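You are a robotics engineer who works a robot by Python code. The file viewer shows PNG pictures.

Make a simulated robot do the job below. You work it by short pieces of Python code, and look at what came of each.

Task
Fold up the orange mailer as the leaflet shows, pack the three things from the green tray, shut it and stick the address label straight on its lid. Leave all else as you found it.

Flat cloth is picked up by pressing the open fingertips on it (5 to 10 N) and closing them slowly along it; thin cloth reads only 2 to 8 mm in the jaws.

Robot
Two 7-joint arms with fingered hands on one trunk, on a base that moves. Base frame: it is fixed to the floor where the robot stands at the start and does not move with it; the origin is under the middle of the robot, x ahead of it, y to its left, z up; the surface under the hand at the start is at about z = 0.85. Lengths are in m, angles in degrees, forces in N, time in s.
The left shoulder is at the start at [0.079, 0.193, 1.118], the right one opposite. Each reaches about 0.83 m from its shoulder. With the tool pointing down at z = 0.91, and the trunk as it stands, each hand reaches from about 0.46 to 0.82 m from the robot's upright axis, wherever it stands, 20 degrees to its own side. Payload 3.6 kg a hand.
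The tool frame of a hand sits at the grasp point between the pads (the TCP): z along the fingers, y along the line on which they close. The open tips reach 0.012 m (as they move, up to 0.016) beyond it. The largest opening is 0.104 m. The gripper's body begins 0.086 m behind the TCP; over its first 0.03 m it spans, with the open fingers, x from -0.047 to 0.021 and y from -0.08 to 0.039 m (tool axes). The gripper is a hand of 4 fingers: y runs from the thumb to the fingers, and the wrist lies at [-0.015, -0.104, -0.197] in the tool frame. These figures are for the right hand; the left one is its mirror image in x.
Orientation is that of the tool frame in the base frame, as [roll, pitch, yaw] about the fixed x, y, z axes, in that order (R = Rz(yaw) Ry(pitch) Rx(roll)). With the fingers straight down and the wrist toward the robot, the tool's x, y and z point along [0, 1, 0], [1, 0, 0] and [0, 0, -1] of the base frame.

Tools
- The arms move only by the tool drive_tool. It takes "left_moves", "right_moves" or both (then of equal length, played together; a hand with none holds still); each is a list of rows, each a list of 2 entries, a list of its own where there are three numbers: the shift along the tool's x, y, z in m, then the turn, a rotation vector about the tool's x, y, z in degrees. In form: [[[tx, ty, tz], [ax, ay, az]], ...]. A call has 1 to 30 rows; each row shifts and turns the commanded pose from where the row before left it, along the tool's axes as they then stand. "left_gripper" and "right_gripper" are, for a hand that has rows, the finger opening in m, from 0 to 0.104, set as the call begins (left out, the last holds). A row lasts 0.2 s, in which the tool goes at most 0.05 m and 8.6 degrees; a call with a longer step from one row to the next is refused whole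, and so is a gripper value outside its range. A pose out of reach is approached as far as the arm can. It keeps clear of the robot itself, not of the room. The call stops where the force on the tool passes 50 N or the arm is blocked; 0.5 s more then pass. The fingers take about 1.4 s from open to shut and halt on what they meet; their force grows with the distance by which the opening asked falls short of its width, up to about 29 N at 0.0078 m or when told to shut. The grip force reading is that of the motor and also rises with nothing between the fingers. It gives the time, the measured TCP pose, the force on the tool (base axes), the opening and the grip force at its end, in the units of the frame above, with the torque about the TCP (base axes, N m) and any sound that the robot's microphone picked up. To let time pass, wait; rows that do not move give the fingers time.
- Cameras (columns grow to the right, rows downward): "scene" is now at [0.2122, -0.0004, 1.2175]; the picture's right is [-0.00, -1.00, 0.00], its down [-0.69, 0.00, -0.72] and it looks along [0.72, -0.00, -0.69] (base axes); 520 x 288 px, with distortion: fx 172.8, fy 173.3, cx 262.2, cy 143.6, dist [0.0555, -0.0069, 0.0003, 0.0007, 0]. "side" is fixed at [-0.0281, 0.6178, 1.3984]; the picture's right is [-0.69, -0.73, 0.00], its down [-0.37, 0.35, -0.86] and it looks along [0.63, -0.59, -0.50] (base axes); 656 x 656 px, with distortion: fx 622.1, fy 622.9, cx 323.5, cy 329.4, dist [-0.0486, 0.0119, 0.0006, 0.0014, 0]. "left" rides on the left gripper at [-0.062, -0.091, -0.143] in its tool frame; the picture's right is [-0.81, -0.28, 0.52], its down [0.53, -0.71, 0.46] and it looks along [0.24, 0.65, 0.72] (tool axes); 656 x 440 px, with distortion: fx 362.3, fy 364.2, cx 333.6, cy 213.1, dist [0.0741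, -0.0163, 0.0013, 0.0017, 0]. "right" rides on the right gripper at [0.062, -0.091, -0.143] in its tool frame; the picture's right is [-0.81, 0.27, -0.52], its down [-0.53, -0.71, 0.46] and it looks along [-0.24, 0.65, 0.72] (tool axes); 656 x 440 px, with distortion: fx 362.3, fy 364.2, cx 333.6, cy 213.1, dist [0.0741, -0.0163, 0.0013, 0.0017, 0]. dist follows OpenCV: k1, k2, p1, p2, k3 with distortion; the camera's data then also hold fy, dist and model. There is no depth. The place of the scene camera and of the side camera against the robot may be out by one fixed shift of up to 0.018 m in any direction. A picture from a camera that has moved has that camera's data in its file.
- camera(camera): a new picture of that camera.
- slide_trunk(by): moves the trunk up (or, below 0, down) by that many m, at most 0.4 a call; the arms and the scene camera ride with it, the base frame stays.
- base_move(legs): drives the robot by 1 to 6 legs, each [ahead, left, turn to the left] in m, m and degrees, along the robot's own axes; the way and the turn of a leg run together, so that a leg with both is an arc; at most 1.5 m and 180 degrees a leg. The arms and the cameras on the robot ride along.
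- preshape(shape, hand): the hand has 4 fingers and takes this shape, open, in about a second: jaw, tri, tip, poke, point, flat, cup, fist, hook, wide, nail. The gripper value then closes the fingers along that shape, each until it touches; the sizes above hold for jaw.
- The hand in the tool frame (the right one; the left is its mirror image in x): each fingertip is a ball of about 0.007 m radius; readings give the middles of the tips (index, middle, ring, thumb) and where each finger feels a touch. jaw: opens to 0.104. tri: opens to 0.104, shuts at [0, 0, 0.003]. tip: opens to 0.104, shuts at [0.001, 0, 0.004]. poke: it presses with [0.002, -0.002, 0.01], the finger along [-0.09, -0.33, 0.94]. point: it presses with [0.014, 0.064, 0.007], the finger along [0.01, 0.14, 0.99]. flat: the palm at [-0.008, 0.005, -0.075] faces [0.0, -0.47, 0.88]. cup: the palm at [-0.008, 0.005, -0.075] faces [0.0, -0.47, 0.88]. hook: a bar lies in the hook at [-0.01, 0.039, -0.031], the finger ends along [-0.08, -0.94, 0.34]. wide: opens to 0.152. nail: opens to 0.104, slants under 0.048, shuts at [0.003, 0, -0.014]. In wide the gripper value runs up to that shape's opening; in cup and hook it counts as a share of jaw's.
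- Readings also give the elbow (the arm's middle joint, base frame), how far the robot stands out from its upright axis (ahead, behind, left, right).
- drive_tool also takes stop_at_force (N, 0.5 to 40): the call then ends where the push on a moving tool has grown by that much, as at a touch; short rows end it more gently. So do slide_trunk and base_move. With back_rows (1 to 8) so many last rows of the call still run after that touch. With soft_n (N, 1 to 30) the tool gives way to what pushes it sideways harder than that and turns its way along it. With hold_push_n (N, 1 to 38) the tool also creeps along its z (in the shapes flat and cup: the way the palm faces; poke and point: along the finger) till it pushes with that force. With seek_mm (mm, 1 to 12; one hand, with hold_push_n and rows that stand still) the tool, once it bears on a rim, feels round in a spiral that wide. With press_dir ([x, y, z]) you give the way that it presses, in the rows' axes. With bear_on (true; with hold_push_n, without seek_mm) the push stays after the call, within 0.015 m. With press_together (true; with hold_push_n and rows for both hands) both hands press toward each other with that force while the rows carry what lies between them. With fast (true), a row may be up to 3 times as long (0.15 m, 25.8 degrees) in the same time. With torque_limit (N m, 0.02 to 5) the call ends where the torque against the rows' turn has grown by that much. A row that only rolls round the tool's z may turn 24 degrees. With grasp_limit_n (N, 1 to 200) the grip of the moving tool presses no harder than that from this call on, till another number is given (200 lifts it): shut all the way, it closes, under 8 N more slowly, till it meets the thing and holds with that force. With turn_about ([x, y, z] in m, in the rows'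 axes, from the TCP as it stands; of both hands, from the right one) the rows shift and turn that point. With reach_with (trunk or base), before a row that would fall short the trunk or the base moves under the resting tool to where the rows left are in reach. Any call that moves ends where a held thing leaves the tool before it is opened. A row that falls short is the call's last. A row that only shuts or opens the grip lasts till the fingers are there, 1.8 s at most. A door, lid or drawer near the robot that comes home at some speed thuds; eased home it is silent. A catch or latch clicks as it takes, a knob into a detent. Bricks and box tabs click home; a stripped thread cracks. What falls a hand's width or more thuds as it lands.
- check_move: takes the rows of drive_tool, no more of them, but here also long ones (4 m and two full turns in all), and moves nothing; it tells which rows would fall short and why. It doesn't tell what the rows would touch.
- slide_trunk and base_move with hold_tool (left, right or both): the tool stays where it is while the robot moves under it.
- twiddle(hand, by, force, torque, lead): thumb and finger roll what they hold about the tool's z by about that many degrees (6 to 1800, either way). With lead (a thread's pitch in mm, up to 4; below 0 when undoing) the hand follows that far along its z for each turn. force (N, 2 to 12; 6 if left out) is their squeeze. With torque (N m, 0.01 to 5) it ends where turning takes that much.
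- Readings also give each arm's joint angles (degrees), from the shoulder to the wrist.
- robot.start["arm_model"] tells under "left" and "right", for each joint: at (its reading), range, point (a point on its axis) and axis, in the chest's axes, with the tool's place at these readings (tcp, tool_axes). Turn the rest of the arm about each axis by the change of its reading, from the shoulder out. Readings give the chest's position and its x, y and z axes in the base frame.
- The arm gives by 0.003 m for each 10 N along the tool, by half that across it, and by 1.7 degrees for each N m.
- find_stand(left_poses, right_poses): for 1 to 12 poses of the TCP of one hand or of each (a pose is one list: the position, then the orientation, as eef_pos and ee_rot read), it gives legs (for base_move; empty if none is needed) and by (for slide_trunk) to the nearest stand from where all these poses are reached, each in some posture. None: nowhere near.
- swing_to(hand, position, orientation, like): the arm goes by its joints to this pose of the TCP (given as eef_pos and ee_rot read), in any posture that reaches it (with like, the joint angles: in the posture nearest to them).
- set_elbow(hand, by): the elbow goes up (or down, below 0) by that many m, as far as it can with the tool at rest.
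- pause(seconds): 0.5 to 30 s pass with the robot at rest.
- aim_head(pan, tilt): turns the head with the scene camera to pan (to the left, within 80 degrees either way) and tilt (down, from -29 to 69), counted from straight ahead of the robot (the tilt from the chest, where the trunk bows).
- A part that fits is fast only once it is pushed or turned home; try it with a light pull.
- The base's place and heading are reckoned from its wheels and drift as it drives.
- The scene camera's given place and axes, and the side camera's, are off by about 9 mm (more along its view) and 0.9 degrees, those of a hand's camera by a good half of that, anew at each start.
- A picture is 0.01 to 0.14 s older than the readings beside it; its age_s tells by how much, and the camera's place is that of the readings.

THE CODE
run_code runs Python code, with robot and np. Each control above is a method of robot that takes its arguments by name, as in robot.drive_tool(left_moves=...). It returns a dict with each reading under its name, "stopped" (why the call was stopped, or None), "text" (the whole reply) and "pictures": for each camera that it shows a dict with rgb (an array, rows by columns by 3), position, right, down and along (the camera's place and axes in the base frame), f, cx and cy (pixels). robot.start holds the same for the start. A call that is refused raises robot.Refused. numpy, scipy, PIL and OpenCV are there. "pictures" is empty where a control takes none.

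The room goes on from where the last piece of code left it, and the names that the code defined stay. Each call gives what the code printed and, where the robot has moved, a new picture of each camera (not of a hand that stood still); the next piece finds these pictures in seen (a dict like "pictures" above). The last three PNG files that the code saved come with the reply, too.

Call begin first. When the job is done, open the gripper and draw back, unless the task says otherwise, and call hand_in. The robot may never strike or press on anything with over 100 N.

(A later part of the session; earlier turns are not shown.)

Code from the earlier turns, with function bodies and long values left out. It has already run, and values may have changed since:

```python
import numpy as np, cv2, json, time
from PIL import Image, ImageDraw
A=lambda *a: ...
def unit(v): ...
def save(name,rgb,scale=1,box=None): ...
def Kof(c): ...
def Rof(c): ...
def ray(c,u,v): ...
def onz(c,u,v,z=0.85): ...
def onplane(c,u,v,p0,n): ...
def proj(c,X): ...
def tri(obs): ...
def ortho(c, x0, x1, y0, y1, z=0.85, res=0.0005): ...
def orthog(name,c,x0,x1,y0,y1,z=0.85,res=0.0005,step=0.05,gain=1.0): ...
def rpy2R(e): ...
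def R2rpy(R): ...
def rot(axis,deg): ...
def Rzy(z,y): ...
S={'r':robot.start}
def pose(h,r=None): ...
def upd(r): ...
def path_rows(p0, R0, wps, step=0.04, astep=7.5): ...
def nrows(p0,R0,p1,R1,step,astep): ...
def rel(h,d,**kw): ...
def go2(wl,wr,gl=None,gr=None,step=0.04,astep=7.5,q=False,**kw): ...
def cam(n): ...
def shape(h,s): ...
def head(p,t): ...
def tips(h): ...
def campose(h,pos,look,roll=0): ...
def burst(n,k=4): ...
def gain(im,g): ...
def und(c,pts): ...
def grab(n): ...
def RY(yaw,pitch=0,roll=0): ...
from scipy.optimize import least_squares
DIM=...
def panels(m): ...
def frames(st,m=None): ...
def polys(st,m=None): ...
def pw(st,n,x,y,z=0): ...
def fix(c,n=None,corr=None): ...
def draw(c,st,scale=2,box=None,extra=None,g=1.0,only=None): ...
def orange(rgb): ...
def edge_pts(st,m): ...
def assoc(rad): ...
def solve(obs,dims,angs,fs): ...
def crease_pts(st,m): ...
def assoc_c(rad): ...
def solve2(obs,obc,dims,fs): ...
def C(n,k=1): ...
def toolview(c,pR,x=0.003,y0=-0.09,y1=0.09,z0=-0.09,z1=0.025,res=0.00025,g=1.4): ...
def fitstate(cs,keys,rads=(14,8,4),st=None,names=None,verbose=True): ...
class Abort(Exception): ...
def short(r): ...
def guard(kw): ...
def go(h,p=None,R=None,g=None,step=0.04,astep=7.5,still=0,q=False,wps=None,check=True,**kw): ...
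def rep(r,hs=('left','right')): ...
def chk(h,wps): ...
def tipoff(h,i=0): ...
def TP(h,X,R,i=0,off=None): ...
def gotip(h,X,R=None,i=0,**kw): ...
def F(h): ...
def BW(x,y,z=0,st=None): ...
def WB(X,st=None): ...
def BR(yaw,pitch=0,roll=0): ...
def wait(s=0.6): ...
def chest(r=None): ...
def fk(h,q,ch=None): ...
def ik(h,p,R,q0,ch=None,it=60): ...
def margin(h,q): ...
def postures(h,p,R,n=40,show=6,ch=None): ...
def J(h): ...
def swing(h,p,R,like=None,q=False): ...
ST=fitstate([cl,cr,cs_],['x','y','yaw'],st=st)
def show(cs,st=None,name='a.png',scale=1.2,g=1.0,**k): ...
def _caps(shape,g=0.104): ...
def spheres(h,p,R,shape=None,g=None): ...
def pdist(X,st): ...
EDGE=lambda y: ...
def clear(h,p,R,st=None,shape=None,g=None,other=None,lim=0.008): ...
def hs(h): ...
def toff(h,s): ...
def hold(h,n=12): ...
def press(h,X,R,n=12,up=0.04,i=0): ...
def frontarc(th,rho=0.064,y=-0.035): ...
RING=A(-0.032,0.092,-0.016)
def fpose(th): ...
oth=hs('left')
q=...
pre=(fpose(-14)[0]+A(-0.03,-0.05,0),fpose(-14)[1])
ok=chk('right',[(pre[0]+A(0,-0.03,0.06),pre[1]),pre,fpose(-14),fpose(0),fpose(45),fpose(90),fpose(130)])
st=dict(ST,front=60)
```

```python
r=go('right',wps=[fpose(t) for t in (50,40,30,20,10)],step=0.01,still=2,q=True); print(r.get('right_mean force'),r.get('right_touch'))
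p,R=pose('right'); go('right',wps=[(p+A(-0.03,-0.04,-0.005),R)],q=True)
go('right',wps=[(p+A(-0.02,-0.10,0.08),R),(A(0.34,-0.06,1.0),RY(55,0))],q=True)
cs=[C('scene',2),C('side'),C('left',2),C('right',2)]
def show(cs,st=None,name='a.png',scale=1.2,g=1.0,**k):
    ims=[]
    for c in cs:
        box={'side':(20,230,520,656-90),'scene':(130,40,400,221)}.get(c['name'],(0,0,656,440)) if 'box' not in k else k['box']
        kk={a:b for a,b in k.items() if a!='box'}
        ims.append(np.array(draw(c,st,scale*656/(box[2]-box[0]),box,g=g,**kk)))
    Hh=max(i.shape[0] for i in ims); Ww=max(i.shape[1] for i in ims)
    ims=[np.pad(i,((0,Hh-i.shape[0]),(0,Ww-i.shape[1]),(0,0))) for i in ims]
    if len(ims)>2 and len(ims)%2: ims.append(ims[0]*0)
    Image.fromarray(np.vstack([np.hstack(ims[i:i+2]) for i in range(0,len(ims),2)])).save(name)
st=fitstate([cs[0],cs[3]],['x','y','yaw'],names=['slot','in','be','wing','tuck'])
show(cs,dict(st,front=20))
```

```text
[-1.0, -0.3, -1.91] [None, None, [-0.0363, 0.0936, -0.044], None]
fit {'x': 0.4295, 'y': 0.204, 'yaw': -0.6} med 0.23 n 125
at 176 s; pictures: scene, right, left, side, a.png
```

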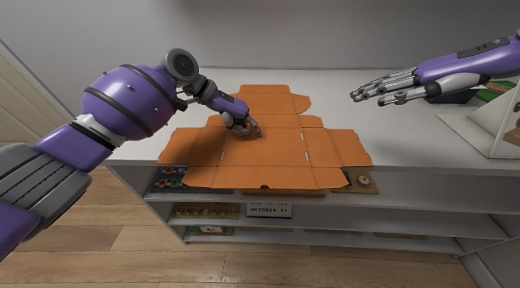

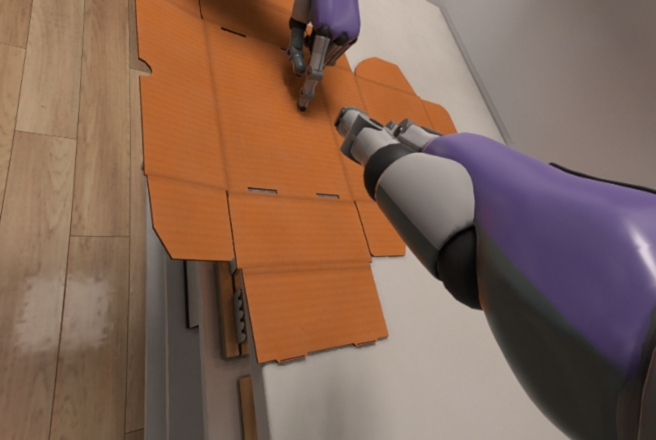

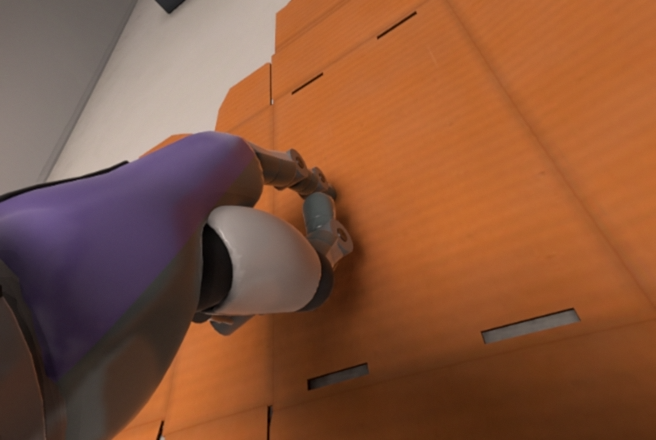

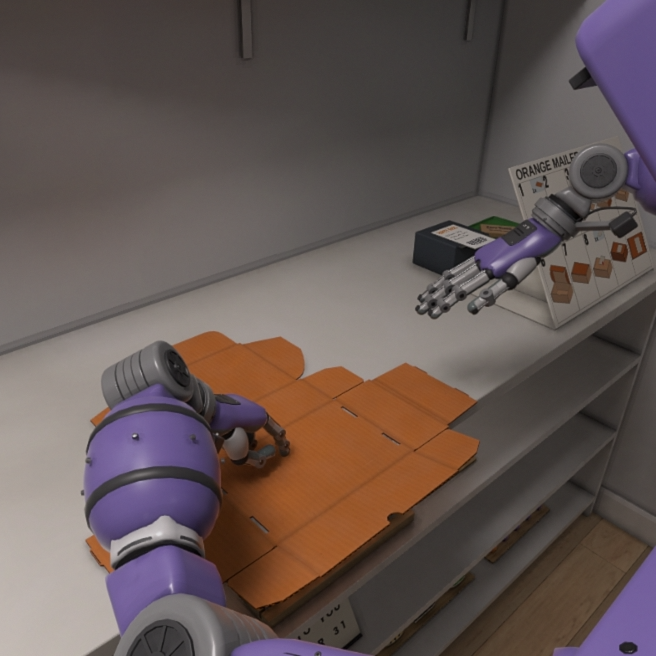

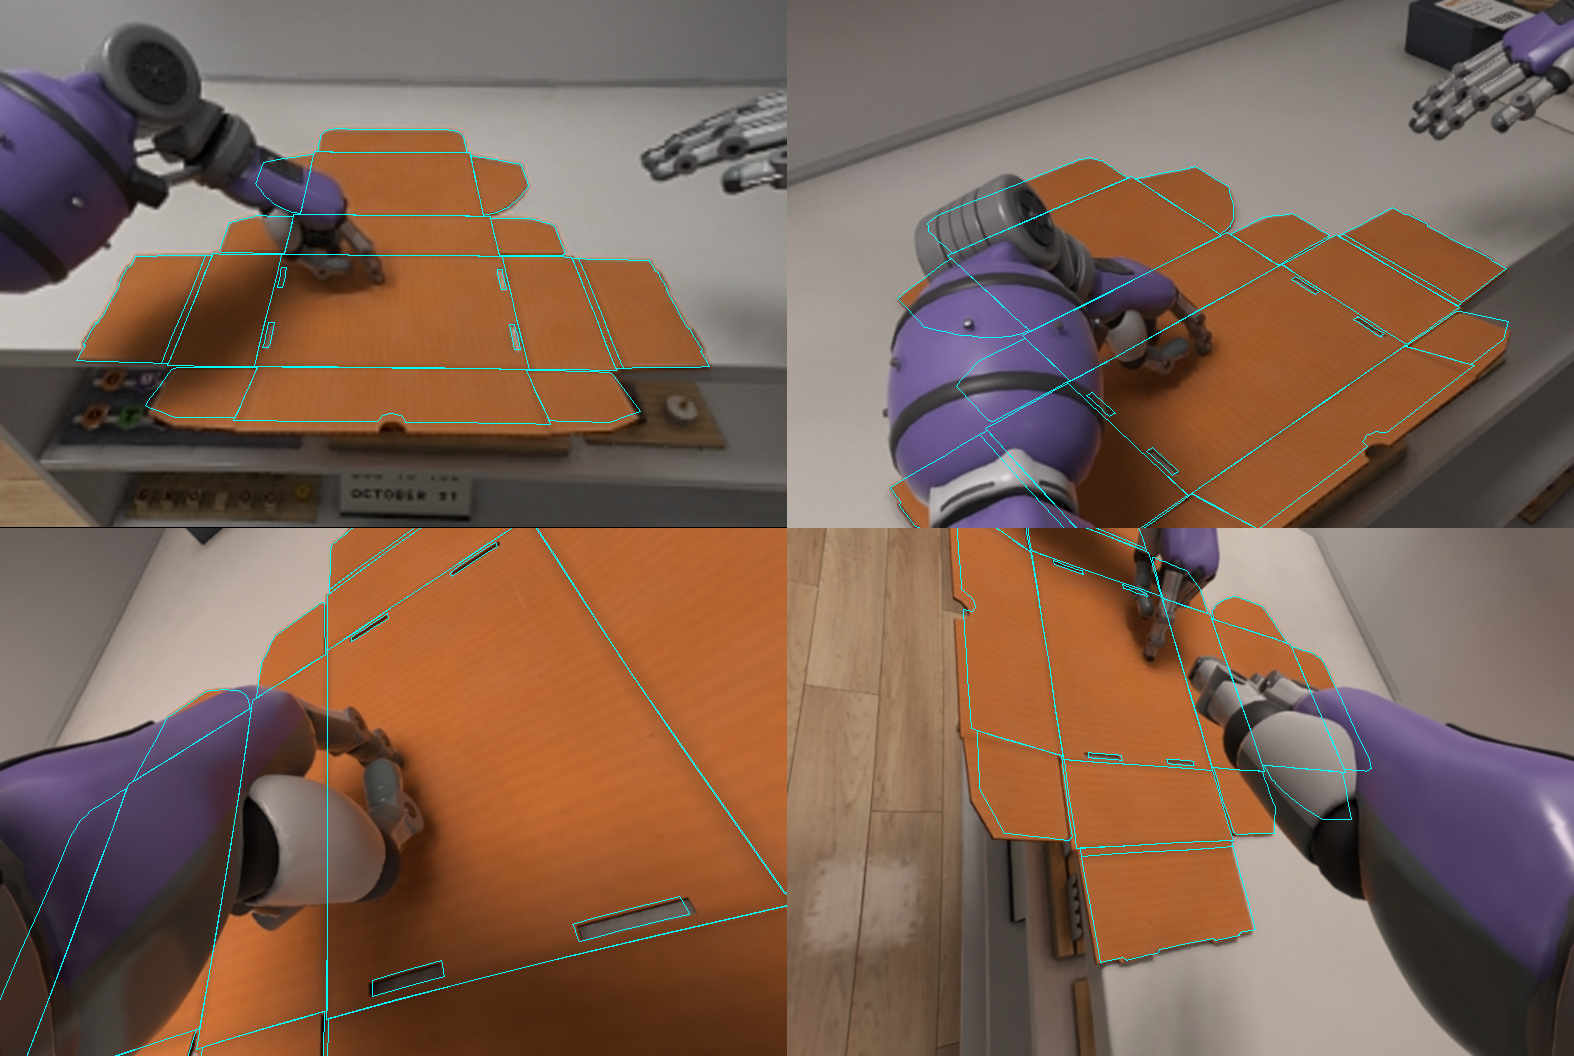

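```python
ST=fitstate([cs[0],cs[3],cs[2]],['x','y','yaw','front'],st=dict(st,front=13),rads=(6,4))
rel('left',[0,0,0.05],q=True); shape('left','poke')
Rhold=BR(-78,8); hp=TP('left',BW(0.028,-0.05,0.007),Rhold)
print(ik('left',*hp,J('left')), clear('left',*hp,dict(ST,front=140)))
oth=spheres('left',*hp)
def fpose(th):
    R=BR(np.interp(th,[0,60,140],[52,52,40]),np.interp(th,[0,60,140],[26,24,0])); return TP('right',frontarc(th,np.interp(th,[0,60,140],[0.066,0.062,0.060]),-0.065),R,off=RING)
for th in(-2,20,45,70,90,110,130,145):
    pr=fpose(th); print(th,clear('right',*pr,dict(ST,front=max(th,13)),'flat',other=oth))
press('left',BW(0.028,-0.05,0.0),Rhold,25)
hold('left',25)
print(WB(tips('left'))[0])
```

```text
fit {'x': 0.4286, 'y': 0.204, 'yaw': -0.7, 'front': 11.5} med 0.42 n 206
(array([ 93.513 ,  14.5049, -51.208 ,  68.6542,  80.3266, -69.7684, -40.3697]), np.float64(6.114666817325074e-06)) ['floor/itip 0', 'table/itip 2']
-2 []
20 ['front/mid -1', 'front/ring -3']
45 ['front/mid 3', 'front/ring -1']
70 ['front/mid 7', 'front/ring -1']
90 ['front/mid 8', 'front/ring -1']
110 ['front/mid 6', 'front/ring -0']
130 ['front/mid 4', 'front/ring -0']
145 ['front/mid 2', 'front/ring 0']
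t 182.3 STOP: stopped in row 5 (left hand): the force on the tool changed by as much as was asked; the commanded pose now li
  left [0.4578, 0.1535, 0.8628] [171.9, 0.0, 11.5] F [-0.4, 0.8, -1.1] w 0.0 g 0.1
  left [0.4587, 0.1516, 0.8626] [170.9, -0.3, 11.4] F [-0.5, -0.5, 26.3] w 0.0 g 0.1
  * left_mean force : [-0.27, -0.35, 18.15]
  * left_still pressing with : 25
  * left_touch : [[-0.0065, -0.001, 0.0099], None, None, None]
  * right_mean force : [-0.11, 0.0, -0.31]
  left [0.4576, 0.1537, 0.8634] [171.0, -0.3, 11.3] F [-1.6, 3.2, 25.1] w 0.0 g 0.1
  * left_mean force : [-2.41, 2.85, 25.64]
  * left_still pressing with : 25
  * left_touch : [[-0.0054, 0.001, 0.0092], None, None, None]
  * right_mean force : [-0.06, 0.02, 0.04]
[ 0.0267 -0.0492  0.0093]
at 185 s; pictures: scene, left, side
```

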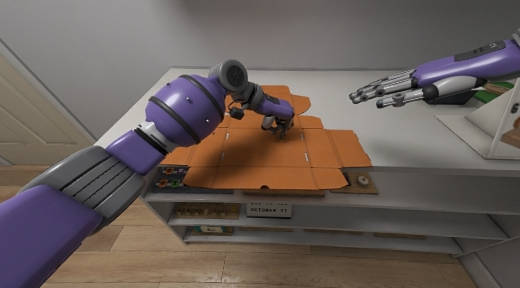

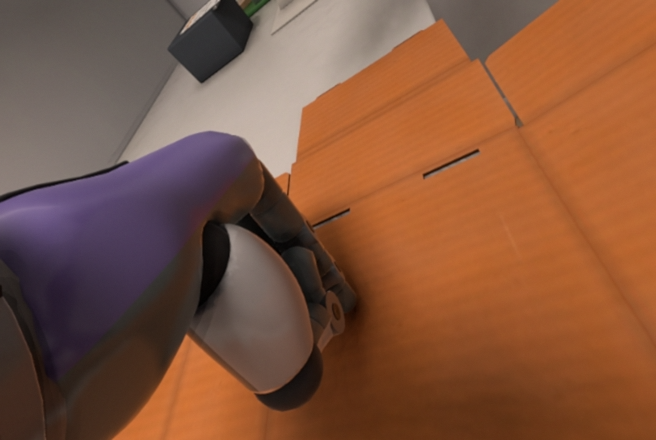

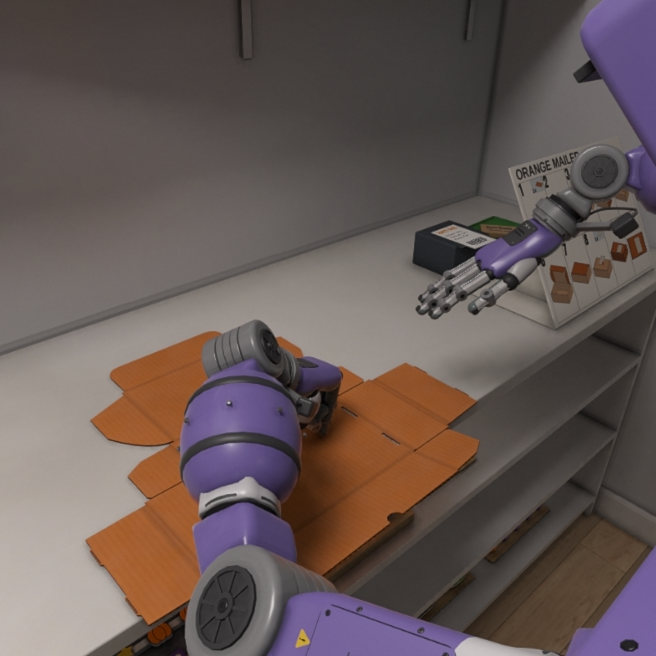

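```python
pre=(fpose(-2)[0]+A(-0.03,-0.05,0),fpose(-2)[1])
go('right',wps=[(pre[0]+A(0,-0.03,0.08),pre[1]),pre,fpose(-2)],q=True)
for a,b in((-2,40),(40,60),(60,80),(80,100),(100,120)):
    r=go('right',wps=[fpose(t) for t in np.linspace(a,b,5)[1:]],step=0.008,still=3,q=True)
    print(b,r.get('right_mean force'),r.get('left_mean force'),r.get('right_touch'))
csA=[C('scene'),C('side'),C('left'),C('right')]
for b in(110,100,90,80,70,60):
    r=go('right',wps=[fpose(b)],step=0.008,still=3,q=True)
    print(b,r.get('right_mean force'),r.get('right_touch'))
    if not r.get('right_touch'): break
show(csA[:2]+[C('scene'),C('side')],dict(ST,front=120),only=['front','feL','feR','floor'])
```

```text
40 [-1.49, -0.1, -4.86] [-1.03, 3.06, 24.03] [None, None, [-0.0381, 0.1022, -0.0312], None]
60 [-2.6, 0.38, -2.67] [4.81, -6.18, 23.36] [None, None, [-0.0375, 0.1067, -0.0253], None]
80 [-2.67, -0.34, -0.51] [0.33, -6.04, 25.48] [None, None, [-0.0357, 0.1025, -0.02], None]
100 [-2.47, -0.81, 0.4] [-2.41, -3.47, 25.3] [None, None, [-0.0365, 0.1026, -0.0251], None]
120 [-2.25, 0.19, 3.07] [-1.21, -4.96, 24.52] [None, None, [-0.0342, 0.1053, -0.0259], None]
110 [-0.69, 0.8, 3.62] [None, None, [-0.035, 0.1056, -0.025], None]
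100 [-0.18, 1.5, 6.18] [None, None, [-0.0341, 0.1053, -0.0235], None]
90 [-0.7, 1.88, 8.3] [None, None, [-0.0366, 0.1055, -0.0233], None]
80 [-1.36, 1.2, 10.96] [None, None, [-0.0371, 0.1057, -0.0243], None]
70 [-3.96, 0.8, 13.6] [None, None, [-0.0355, 0.107, -0.0241], None]
60 [-6.68, -0.44, 17.09] [None, None, [-0.0368, 0.1064, -0.0251], None]
at 208 s; pictures: scene, right, side, a.png
```

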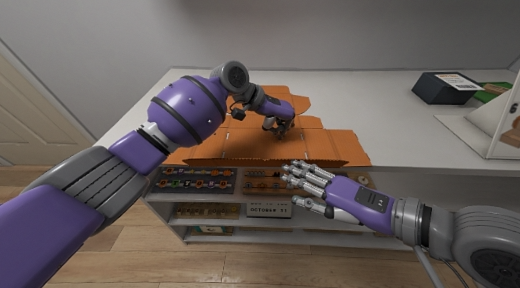

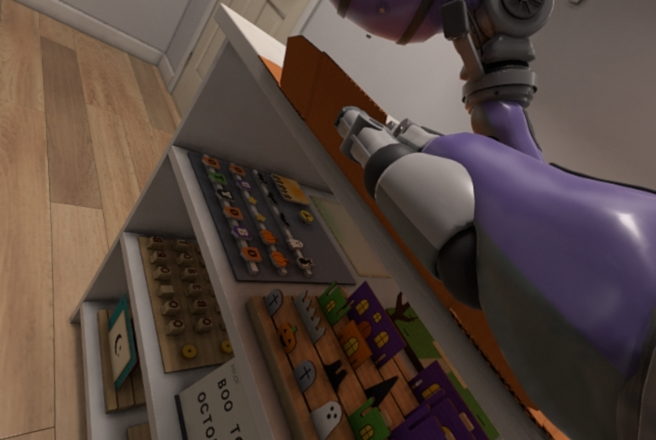

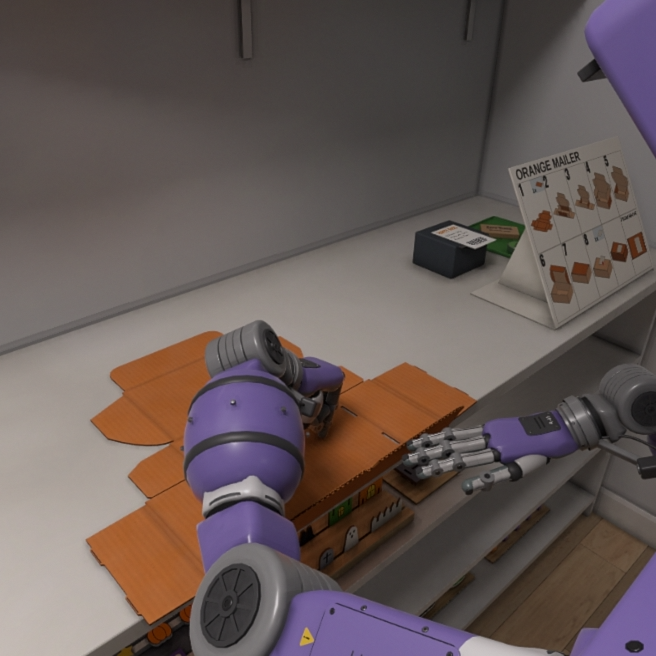

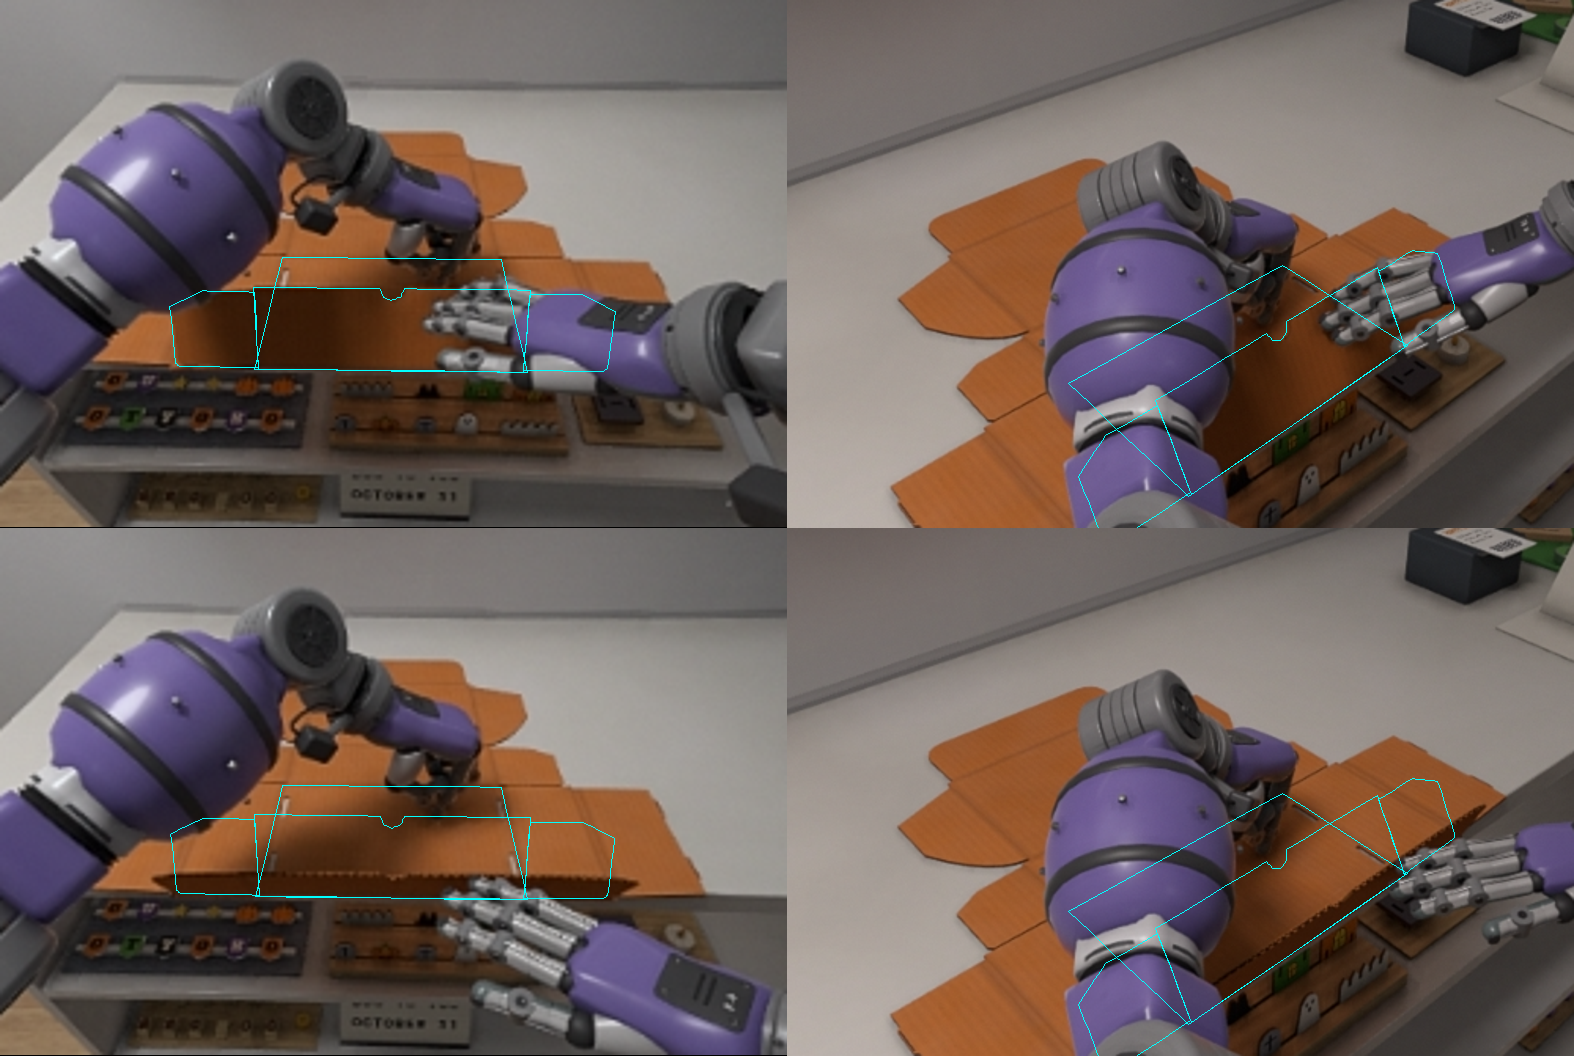

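```python
print(S['r']['right_fingertips'],WB(tips('right')), pose('right')[0], fpose(60)[0], R2rpy(pose('right')[1]),R2rpy(fpose(60)[1]))
p,R=pose('right'); print('touch local',WB(p+R@A(S['r']['right_touch'][2])))
a=draw(C('side',3),None,8,(350,400,480,500),g=1.5); b=draw(C('scene',3),None,10,(265,135,365,215),g=1.5)
Image.fromarray(np.hstack([np.array(a),np.array(b)])).save('a.png')
```

```text
[[0.0118, 0.0953, -0.0251], [-0.0101, 0.106, -0.0191], [-0.0318, 0.0988, -0.0256], [0.0403, 0.0564, -0.0471]] [[-0.1519 -0.0389  0.0621]
 [-0.127  -0.0425  0.0613]
 [-0.1155 -0.0631  0.0642]
 [-0.2016 -0.0568  0.0656]] [0.2388 0.0997 0.8509] [0.2394 0.0998 0.8484] [155.2   0.3 141.8] [156.      -0.     141.3254]
touch local [-0.1072 -0.0605  0.067 ]
at 208 s; pictures: none, as the robot has not moved
```

```python
rel('right',[-0.004,0,0.012],step=0.006)
rel('right',[-0.03,-0.01,0.01])
go('right',A(0.30,-0.06,1.0),RY(55,0),q=True)
cs=[C('scene',2),C('side'),C('left',2),C('right',2)]
st=fitstate([cs[0],cs[1],cs[3]],['x','y','yaw','front'],st=dict(ST,front=78))
show(cs,st)
```

```text
right [0.234, 0.1009, 0.8605] [156.1, -0.2, 141.9] F [-6.7, -0.3, 13.7] w 0.0001 g 0.0
  * left_still pressing with : 25
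  * left_touch : [[-0.0072, -0.0065, 0.007], None, None, None]
  * right_touch : [None, None, [-0.0356, 0.0989, -0.0166], None]
Traceback (most recent call last):
  File "code35", line 3, in <module>
    rel('right',[-0.03,-0.01,0.01])
    ~~~^^^^^^^^^^^^^^^^^^^^^^^^^^^^
Abort: right hand would fall short: row 1 (row 1: joint 4 at its end (1 is at the shoulder); short by 0.017 m and 0.0 degrees; the last pose is in reach with the trunk moved by 0.05 m; with reach_with the robot looks for a place from which the rows are in reach)
at 209 s; pictures: scene, right, side
```

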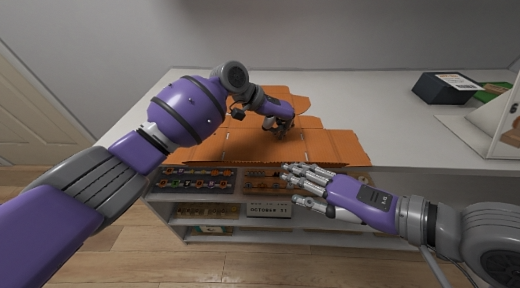

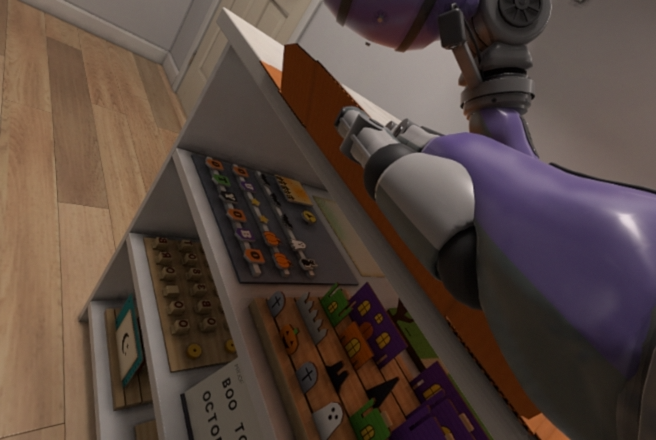

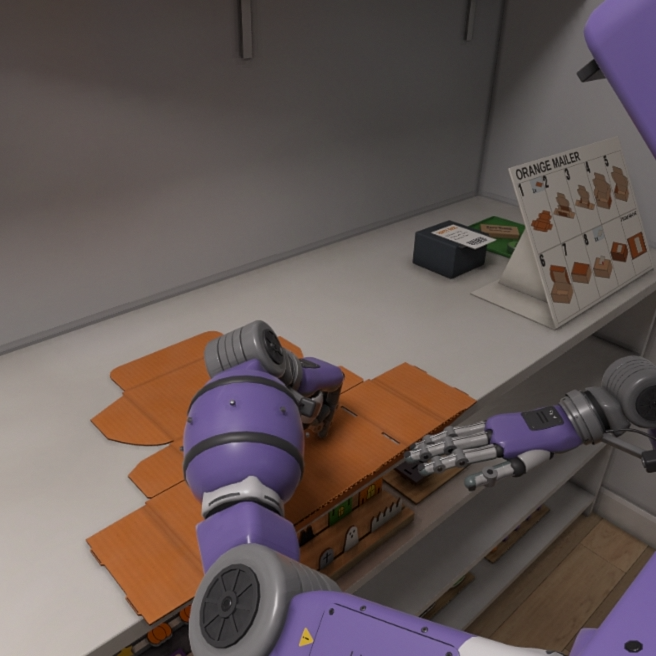

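```python
print(S['r']['right_fingertips'])
rel('right',[0.001,0,0.012],step=0.006)
print(S['r']['right_fingertips'])
rel('right',[0.0,-0.02,0.02],step=0.01)
go('right',A(0.30,-0.06,1.0),RY(55,0),q=True)
cs=[C('scene',2),C('side'),C('left',2),C('right',2)]
st=fitstate([cs[0],cs[1],cs[3]],['x','y','yaw','front'],st=dict(ST,front=78))
show(cs,st)
```

```text
[[0.0118, 0.0953, -0.0251], [-0.0101, 0.106, -0.0191], [-0.0317, 0.0923, -0.0183], [0.0397, 0.0559, -0.0471]]
  right [0.2364, 0.0999, 0.8679] [157.8, -1.0, 141.8] F [-3.5, 1.6, 5.2] w 0.0001 g 0.0
  * left_still pressing with : 25
  * left_touch : [[-0.0069, -0.0069, 0.0073], None, None, None]
  * right_touch : [None, None, [-0.0394, 0.098, -0.0166], None]
[[0.0118, 0.0953, -0.0251], [-0.0101, 0.106, -0.0191], [-0.0352, 0.0911, -0.0179], [0.0397, 0.0559, -0.0471]]
  right [0.238, 0.0807, 0.884] [159.1, -1.8, 141.2] F [-0.5, -0.2, 0.1] w 0.0001 g 0.0
  * left_still pressing with : 25
  * left_touch : [[-0.0069, -0.0081, 0.0065], None, None, None]
fit {'x': 0.4294, 'y': 0.2038, 'yaw': -0.5, 'front': 57.7} med 0.24 n 183
at 213 s; pictures: scene, right, side, a.png
```

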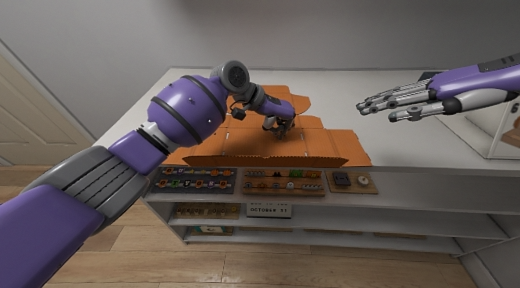

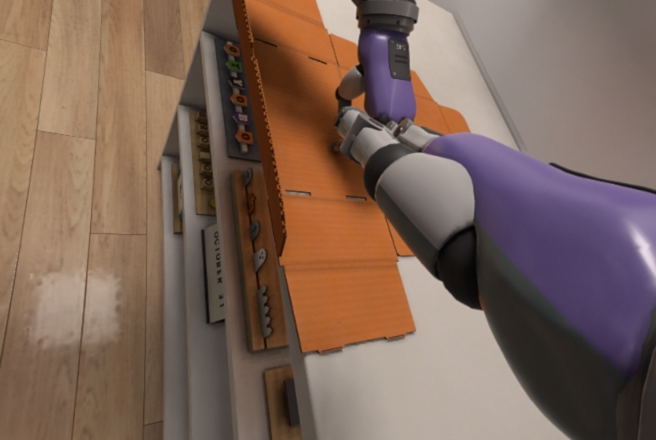

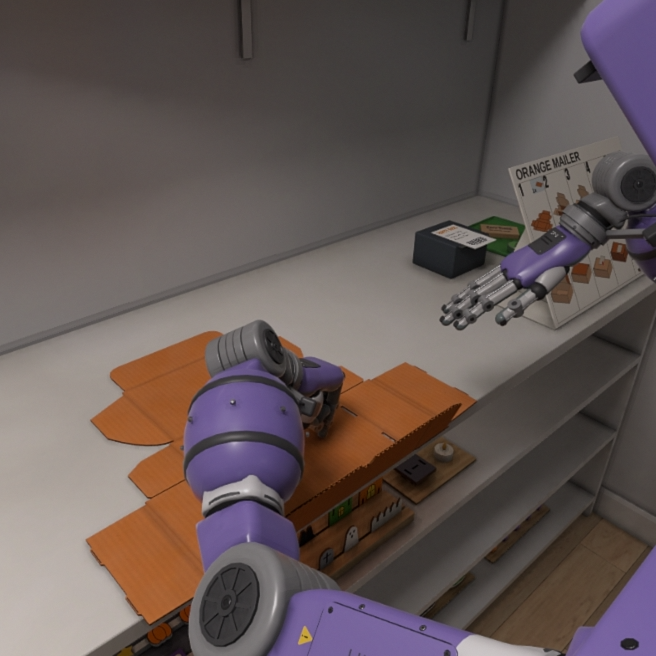

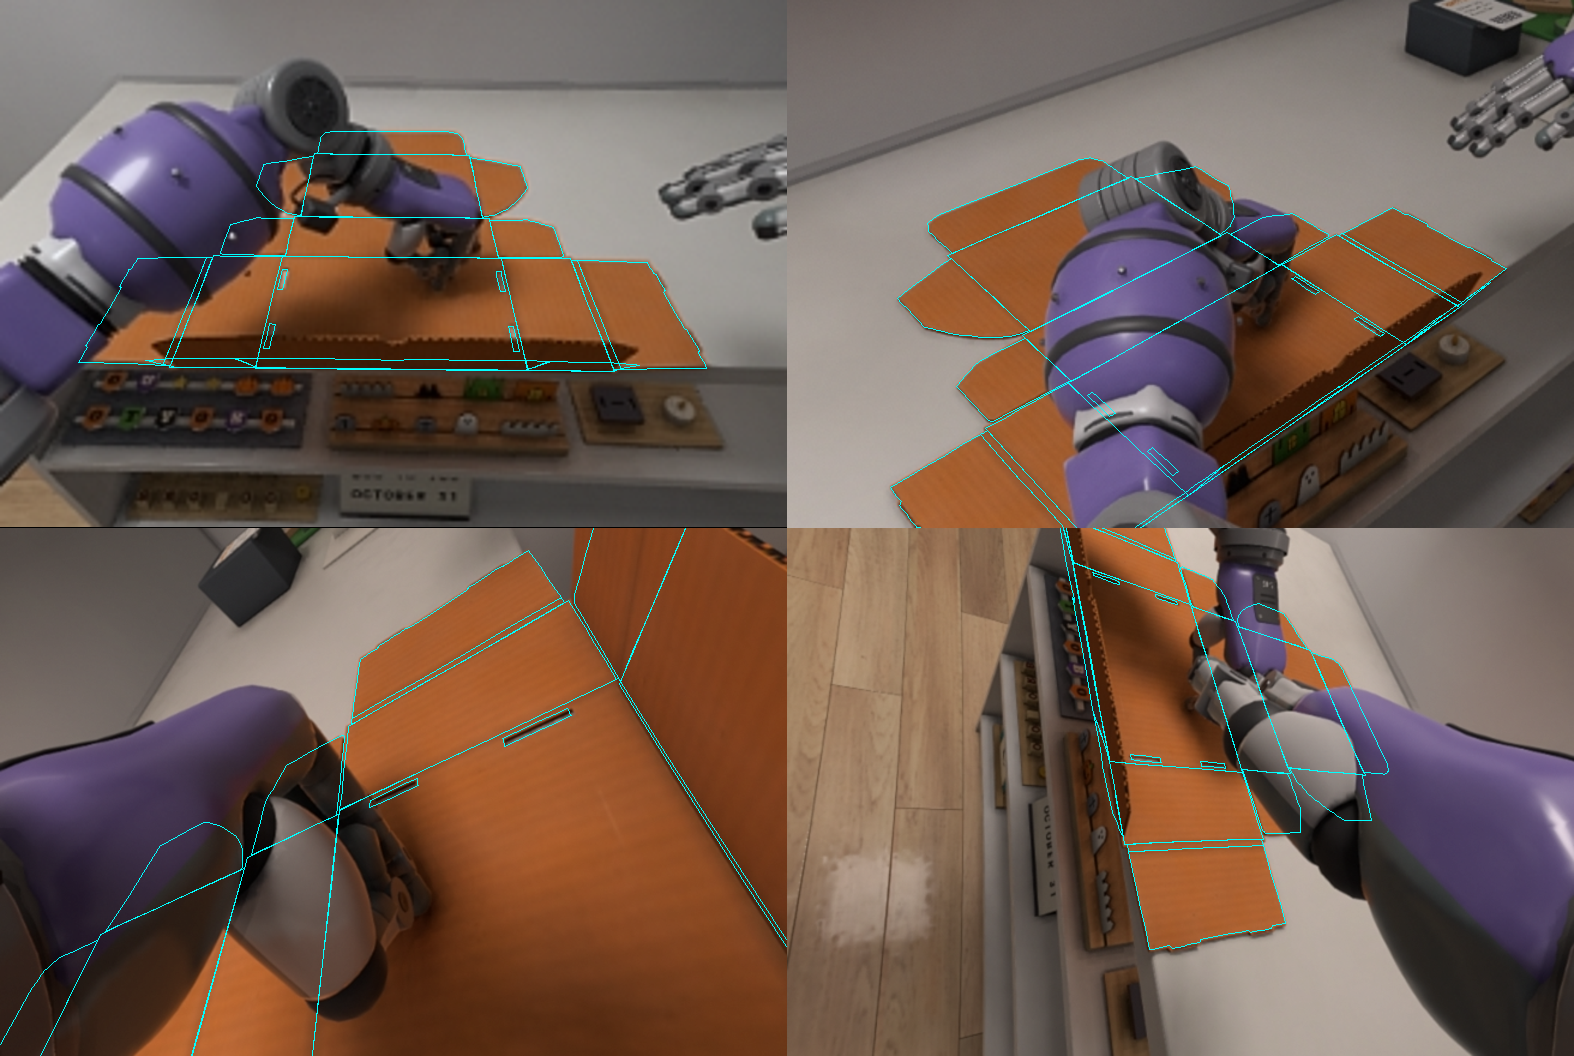

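```python
lib7 = r'''
def unshow(c,u,v,cell=(0,0),scale=1.2):
    box={'side':(20,230,520,566),'scene':(130,40,400,221)}.get(c['name'],(0,0,656,440)); s=scale*656/(box[2]-box[0])
    return (u-cell[0]*787+0.5)/s+box[0]-0.5,(v-cell[1]*528+0.5)/s+box[1]-0.5
def fitpts(obs,keys,st=None):
    # obs: (cam, panel, flat xy, (u,v))
    st=dict(st or ST); x0=np.array([st.get(k,0.) for k in keys]); sc=np.array([0.03 if k in 'xyz' else 60 for k in keys])
    def f(x):
        s2=dict(st); s2.update(zip(keys,x)); Pn,T=frames(s2)
        return np.concatenate([proj(c,(T[n]@np.array([xy[0],xy[1],0,1.]))[:3])[0]-A(uv) for c,n,xy,uv in obs]+[(x-x0)/sc*0.3])
    s=least_squares(f,x0,x_scale=sc); st.update(zip(keys,map(float,s.x))); print({k:round(st[k],4 if k in 'xyz' else 1) for k in keys},'res',s.fun[:2*len(obs)].round(1)); return st
def V(n,i): return panels(DIM)[n][3][i]
def PT(st,n,x,y,off=0.0):
    # point of panel n (flat coords), off along the inner normal from the mid plane
    return pw(st,n,x,y,off-0.00075)
def runplan(h,plan,st_of,shape=None,other=None,lim=0.004,q0=None):
    q=J(h) if q0 is None else q0
    for k,pr in plan:
        q,e=ik(h,*pr,q); el=fk(h,q)[2][3]
        print(k,'m%d'%margin(h,q),'FAIL %.3f'%e if e>1e-3 else '',el.round(2),clear(h,*pr,st_of(k),shape,other=other,lim=lim))
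'''
open('lib7.py','w').write(lib7); exec(lib7)
st['front']=78
ST=fitpts([(cs[0],'front',V('front',4),unshow(cs[0],397,344)),(cs[0],'feL',V('feL',3),unshow(cs[0],153,346)),(cs[0],'feR',V('feR',3),unshow(cs[0],636,351)),(cs[1],'feR',V('feR',3),unshow(cs[1],1482,272,(1,0)))],['front'],st)
shape('right','point')
def fpose(th,off=-0.008):
    R=BR(38,np.interp(th,[70,140],[15,0])); return TP('right',PT(dict(ST,front=th),'front',-DIM['d']-0.055,-0.055,off),R)
runplan('right',[(t,fpose(t)) for t in(62,78,100,120,138)],lambda t:dict(ST,front=max(t,78)),other=hs('left'))
```

```text
{'front': 69.5} res [-1.6  0.  -1.6 -0.1  0.5 -0.3 -0.4  0.2]
62 m2  [ 0.  -0.2  0.9] []
78 m4  [ 0.03 -0.2   0.91] ['front/index 3', 'front/itip 1']
100 m10  [ 0.06 -0.18  0.92] ['front/itip 0']
120 m16  [ 0.09 -0.17  0.93] ['front/itip -0']
138 m22  [ 0.11 -0.16  0.93] ['front/itip -1']
at 214 s; pictures: scene, side
```

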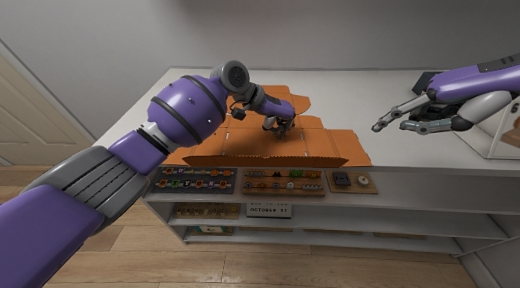

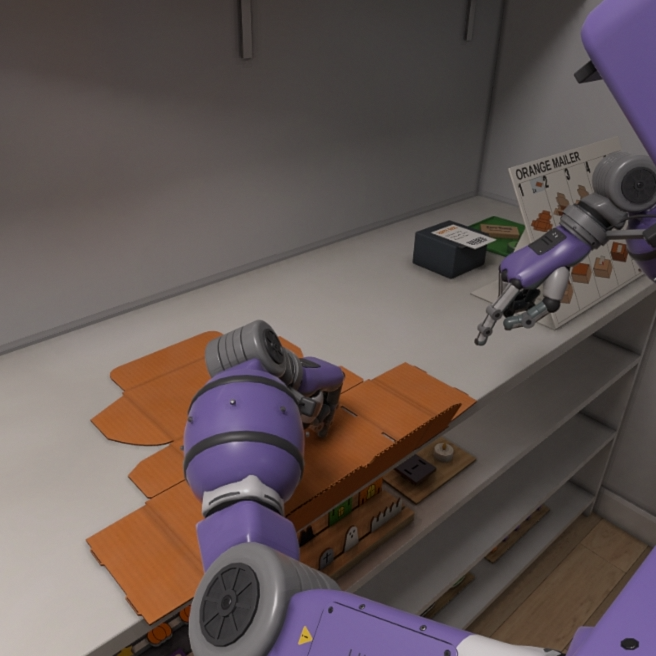

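```python
def fpose(th,off=-0.008):
    R=BR(42,np.interp(th,[60,140],[22,0])); return TP('right',PT(dict(ST,front=th),'front',-DIM['d']-0.055,-0.055,off),R)
p,R=fpose(58)
go('right',wps=[(p+A(-0.01,-0.06,0.05),R),(p,R)],q=True)
for a,b in((58,80),(80,100),(100,120),(120,138)):
    r=go('right',wps=[fpose(t) for t in np.linspace(a,b,5)[1:]],step=0.008,still=3,q=True)
    print(b,r.get('right_mean force'),r.get('right_touch'),WB(tips('right'))[0])
csA=[C('scene'),C('side')]
for b in(125,110,100,90,80,70):
    r=go('right',wps=[fpose(b)],step=0.008,still=3,q=True)
    print(b,r.get('right_mean force'),r.get('right_touch'))
    if not r.get('right_touch'): break
p,R=pose('right'); go('right',wps=[(p+A(-0.015,-0.03,0.03),R),(A(0.30,-0.06,1.0),RY(55,0))],q=True)
cs=[C('scene',2),C('side'),C('left'),C('right',2)]
show(csA,dict(ST,front=138),only=['front','feL','feR','floor'],name='b.png')
show(cs,dict(ST,front=85),only=['front','feL','feR','floor'])
```

```text
80 [-1.07, 0.58, -0.28] [[0.0099, 0.0687, 0.0055], None, None, None] [-0.0954 -0.0551  0.0524]
100 [-2.32, -0.19, 0.01] [[0.0106, 0.0679, 0.0059], None, None, None] [-0.0744 -0.0548  0.0525]
120 [-3.51, 0.25, 0.59] [[0.0116, 0.0687, 0.0044], None, None, None] [-0.0553 -0.0536  0.0529]
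138 [-5.04, 0.65, 4.87] [[0.0112, 0.0694, 0.0052], None, None, None] [-0.0413 -0.0543  0.0446]
125 [-1.78, 0.47, 2.95] [[0.0097, 0.0695, 0.0051], None, None, None]
110 [-1.36, -0.45, 0.61] [[0.0111, 0.0692, 0.0067], None, None, None]
100 [-0.79, 0.24, 0.47] [[0.0101, 0.0696, 0.0046], None, None, None]
90 [0.02, 0.13, -0.19] None
at 230 s; pictures: scene, right, side, b.png, a.png
```

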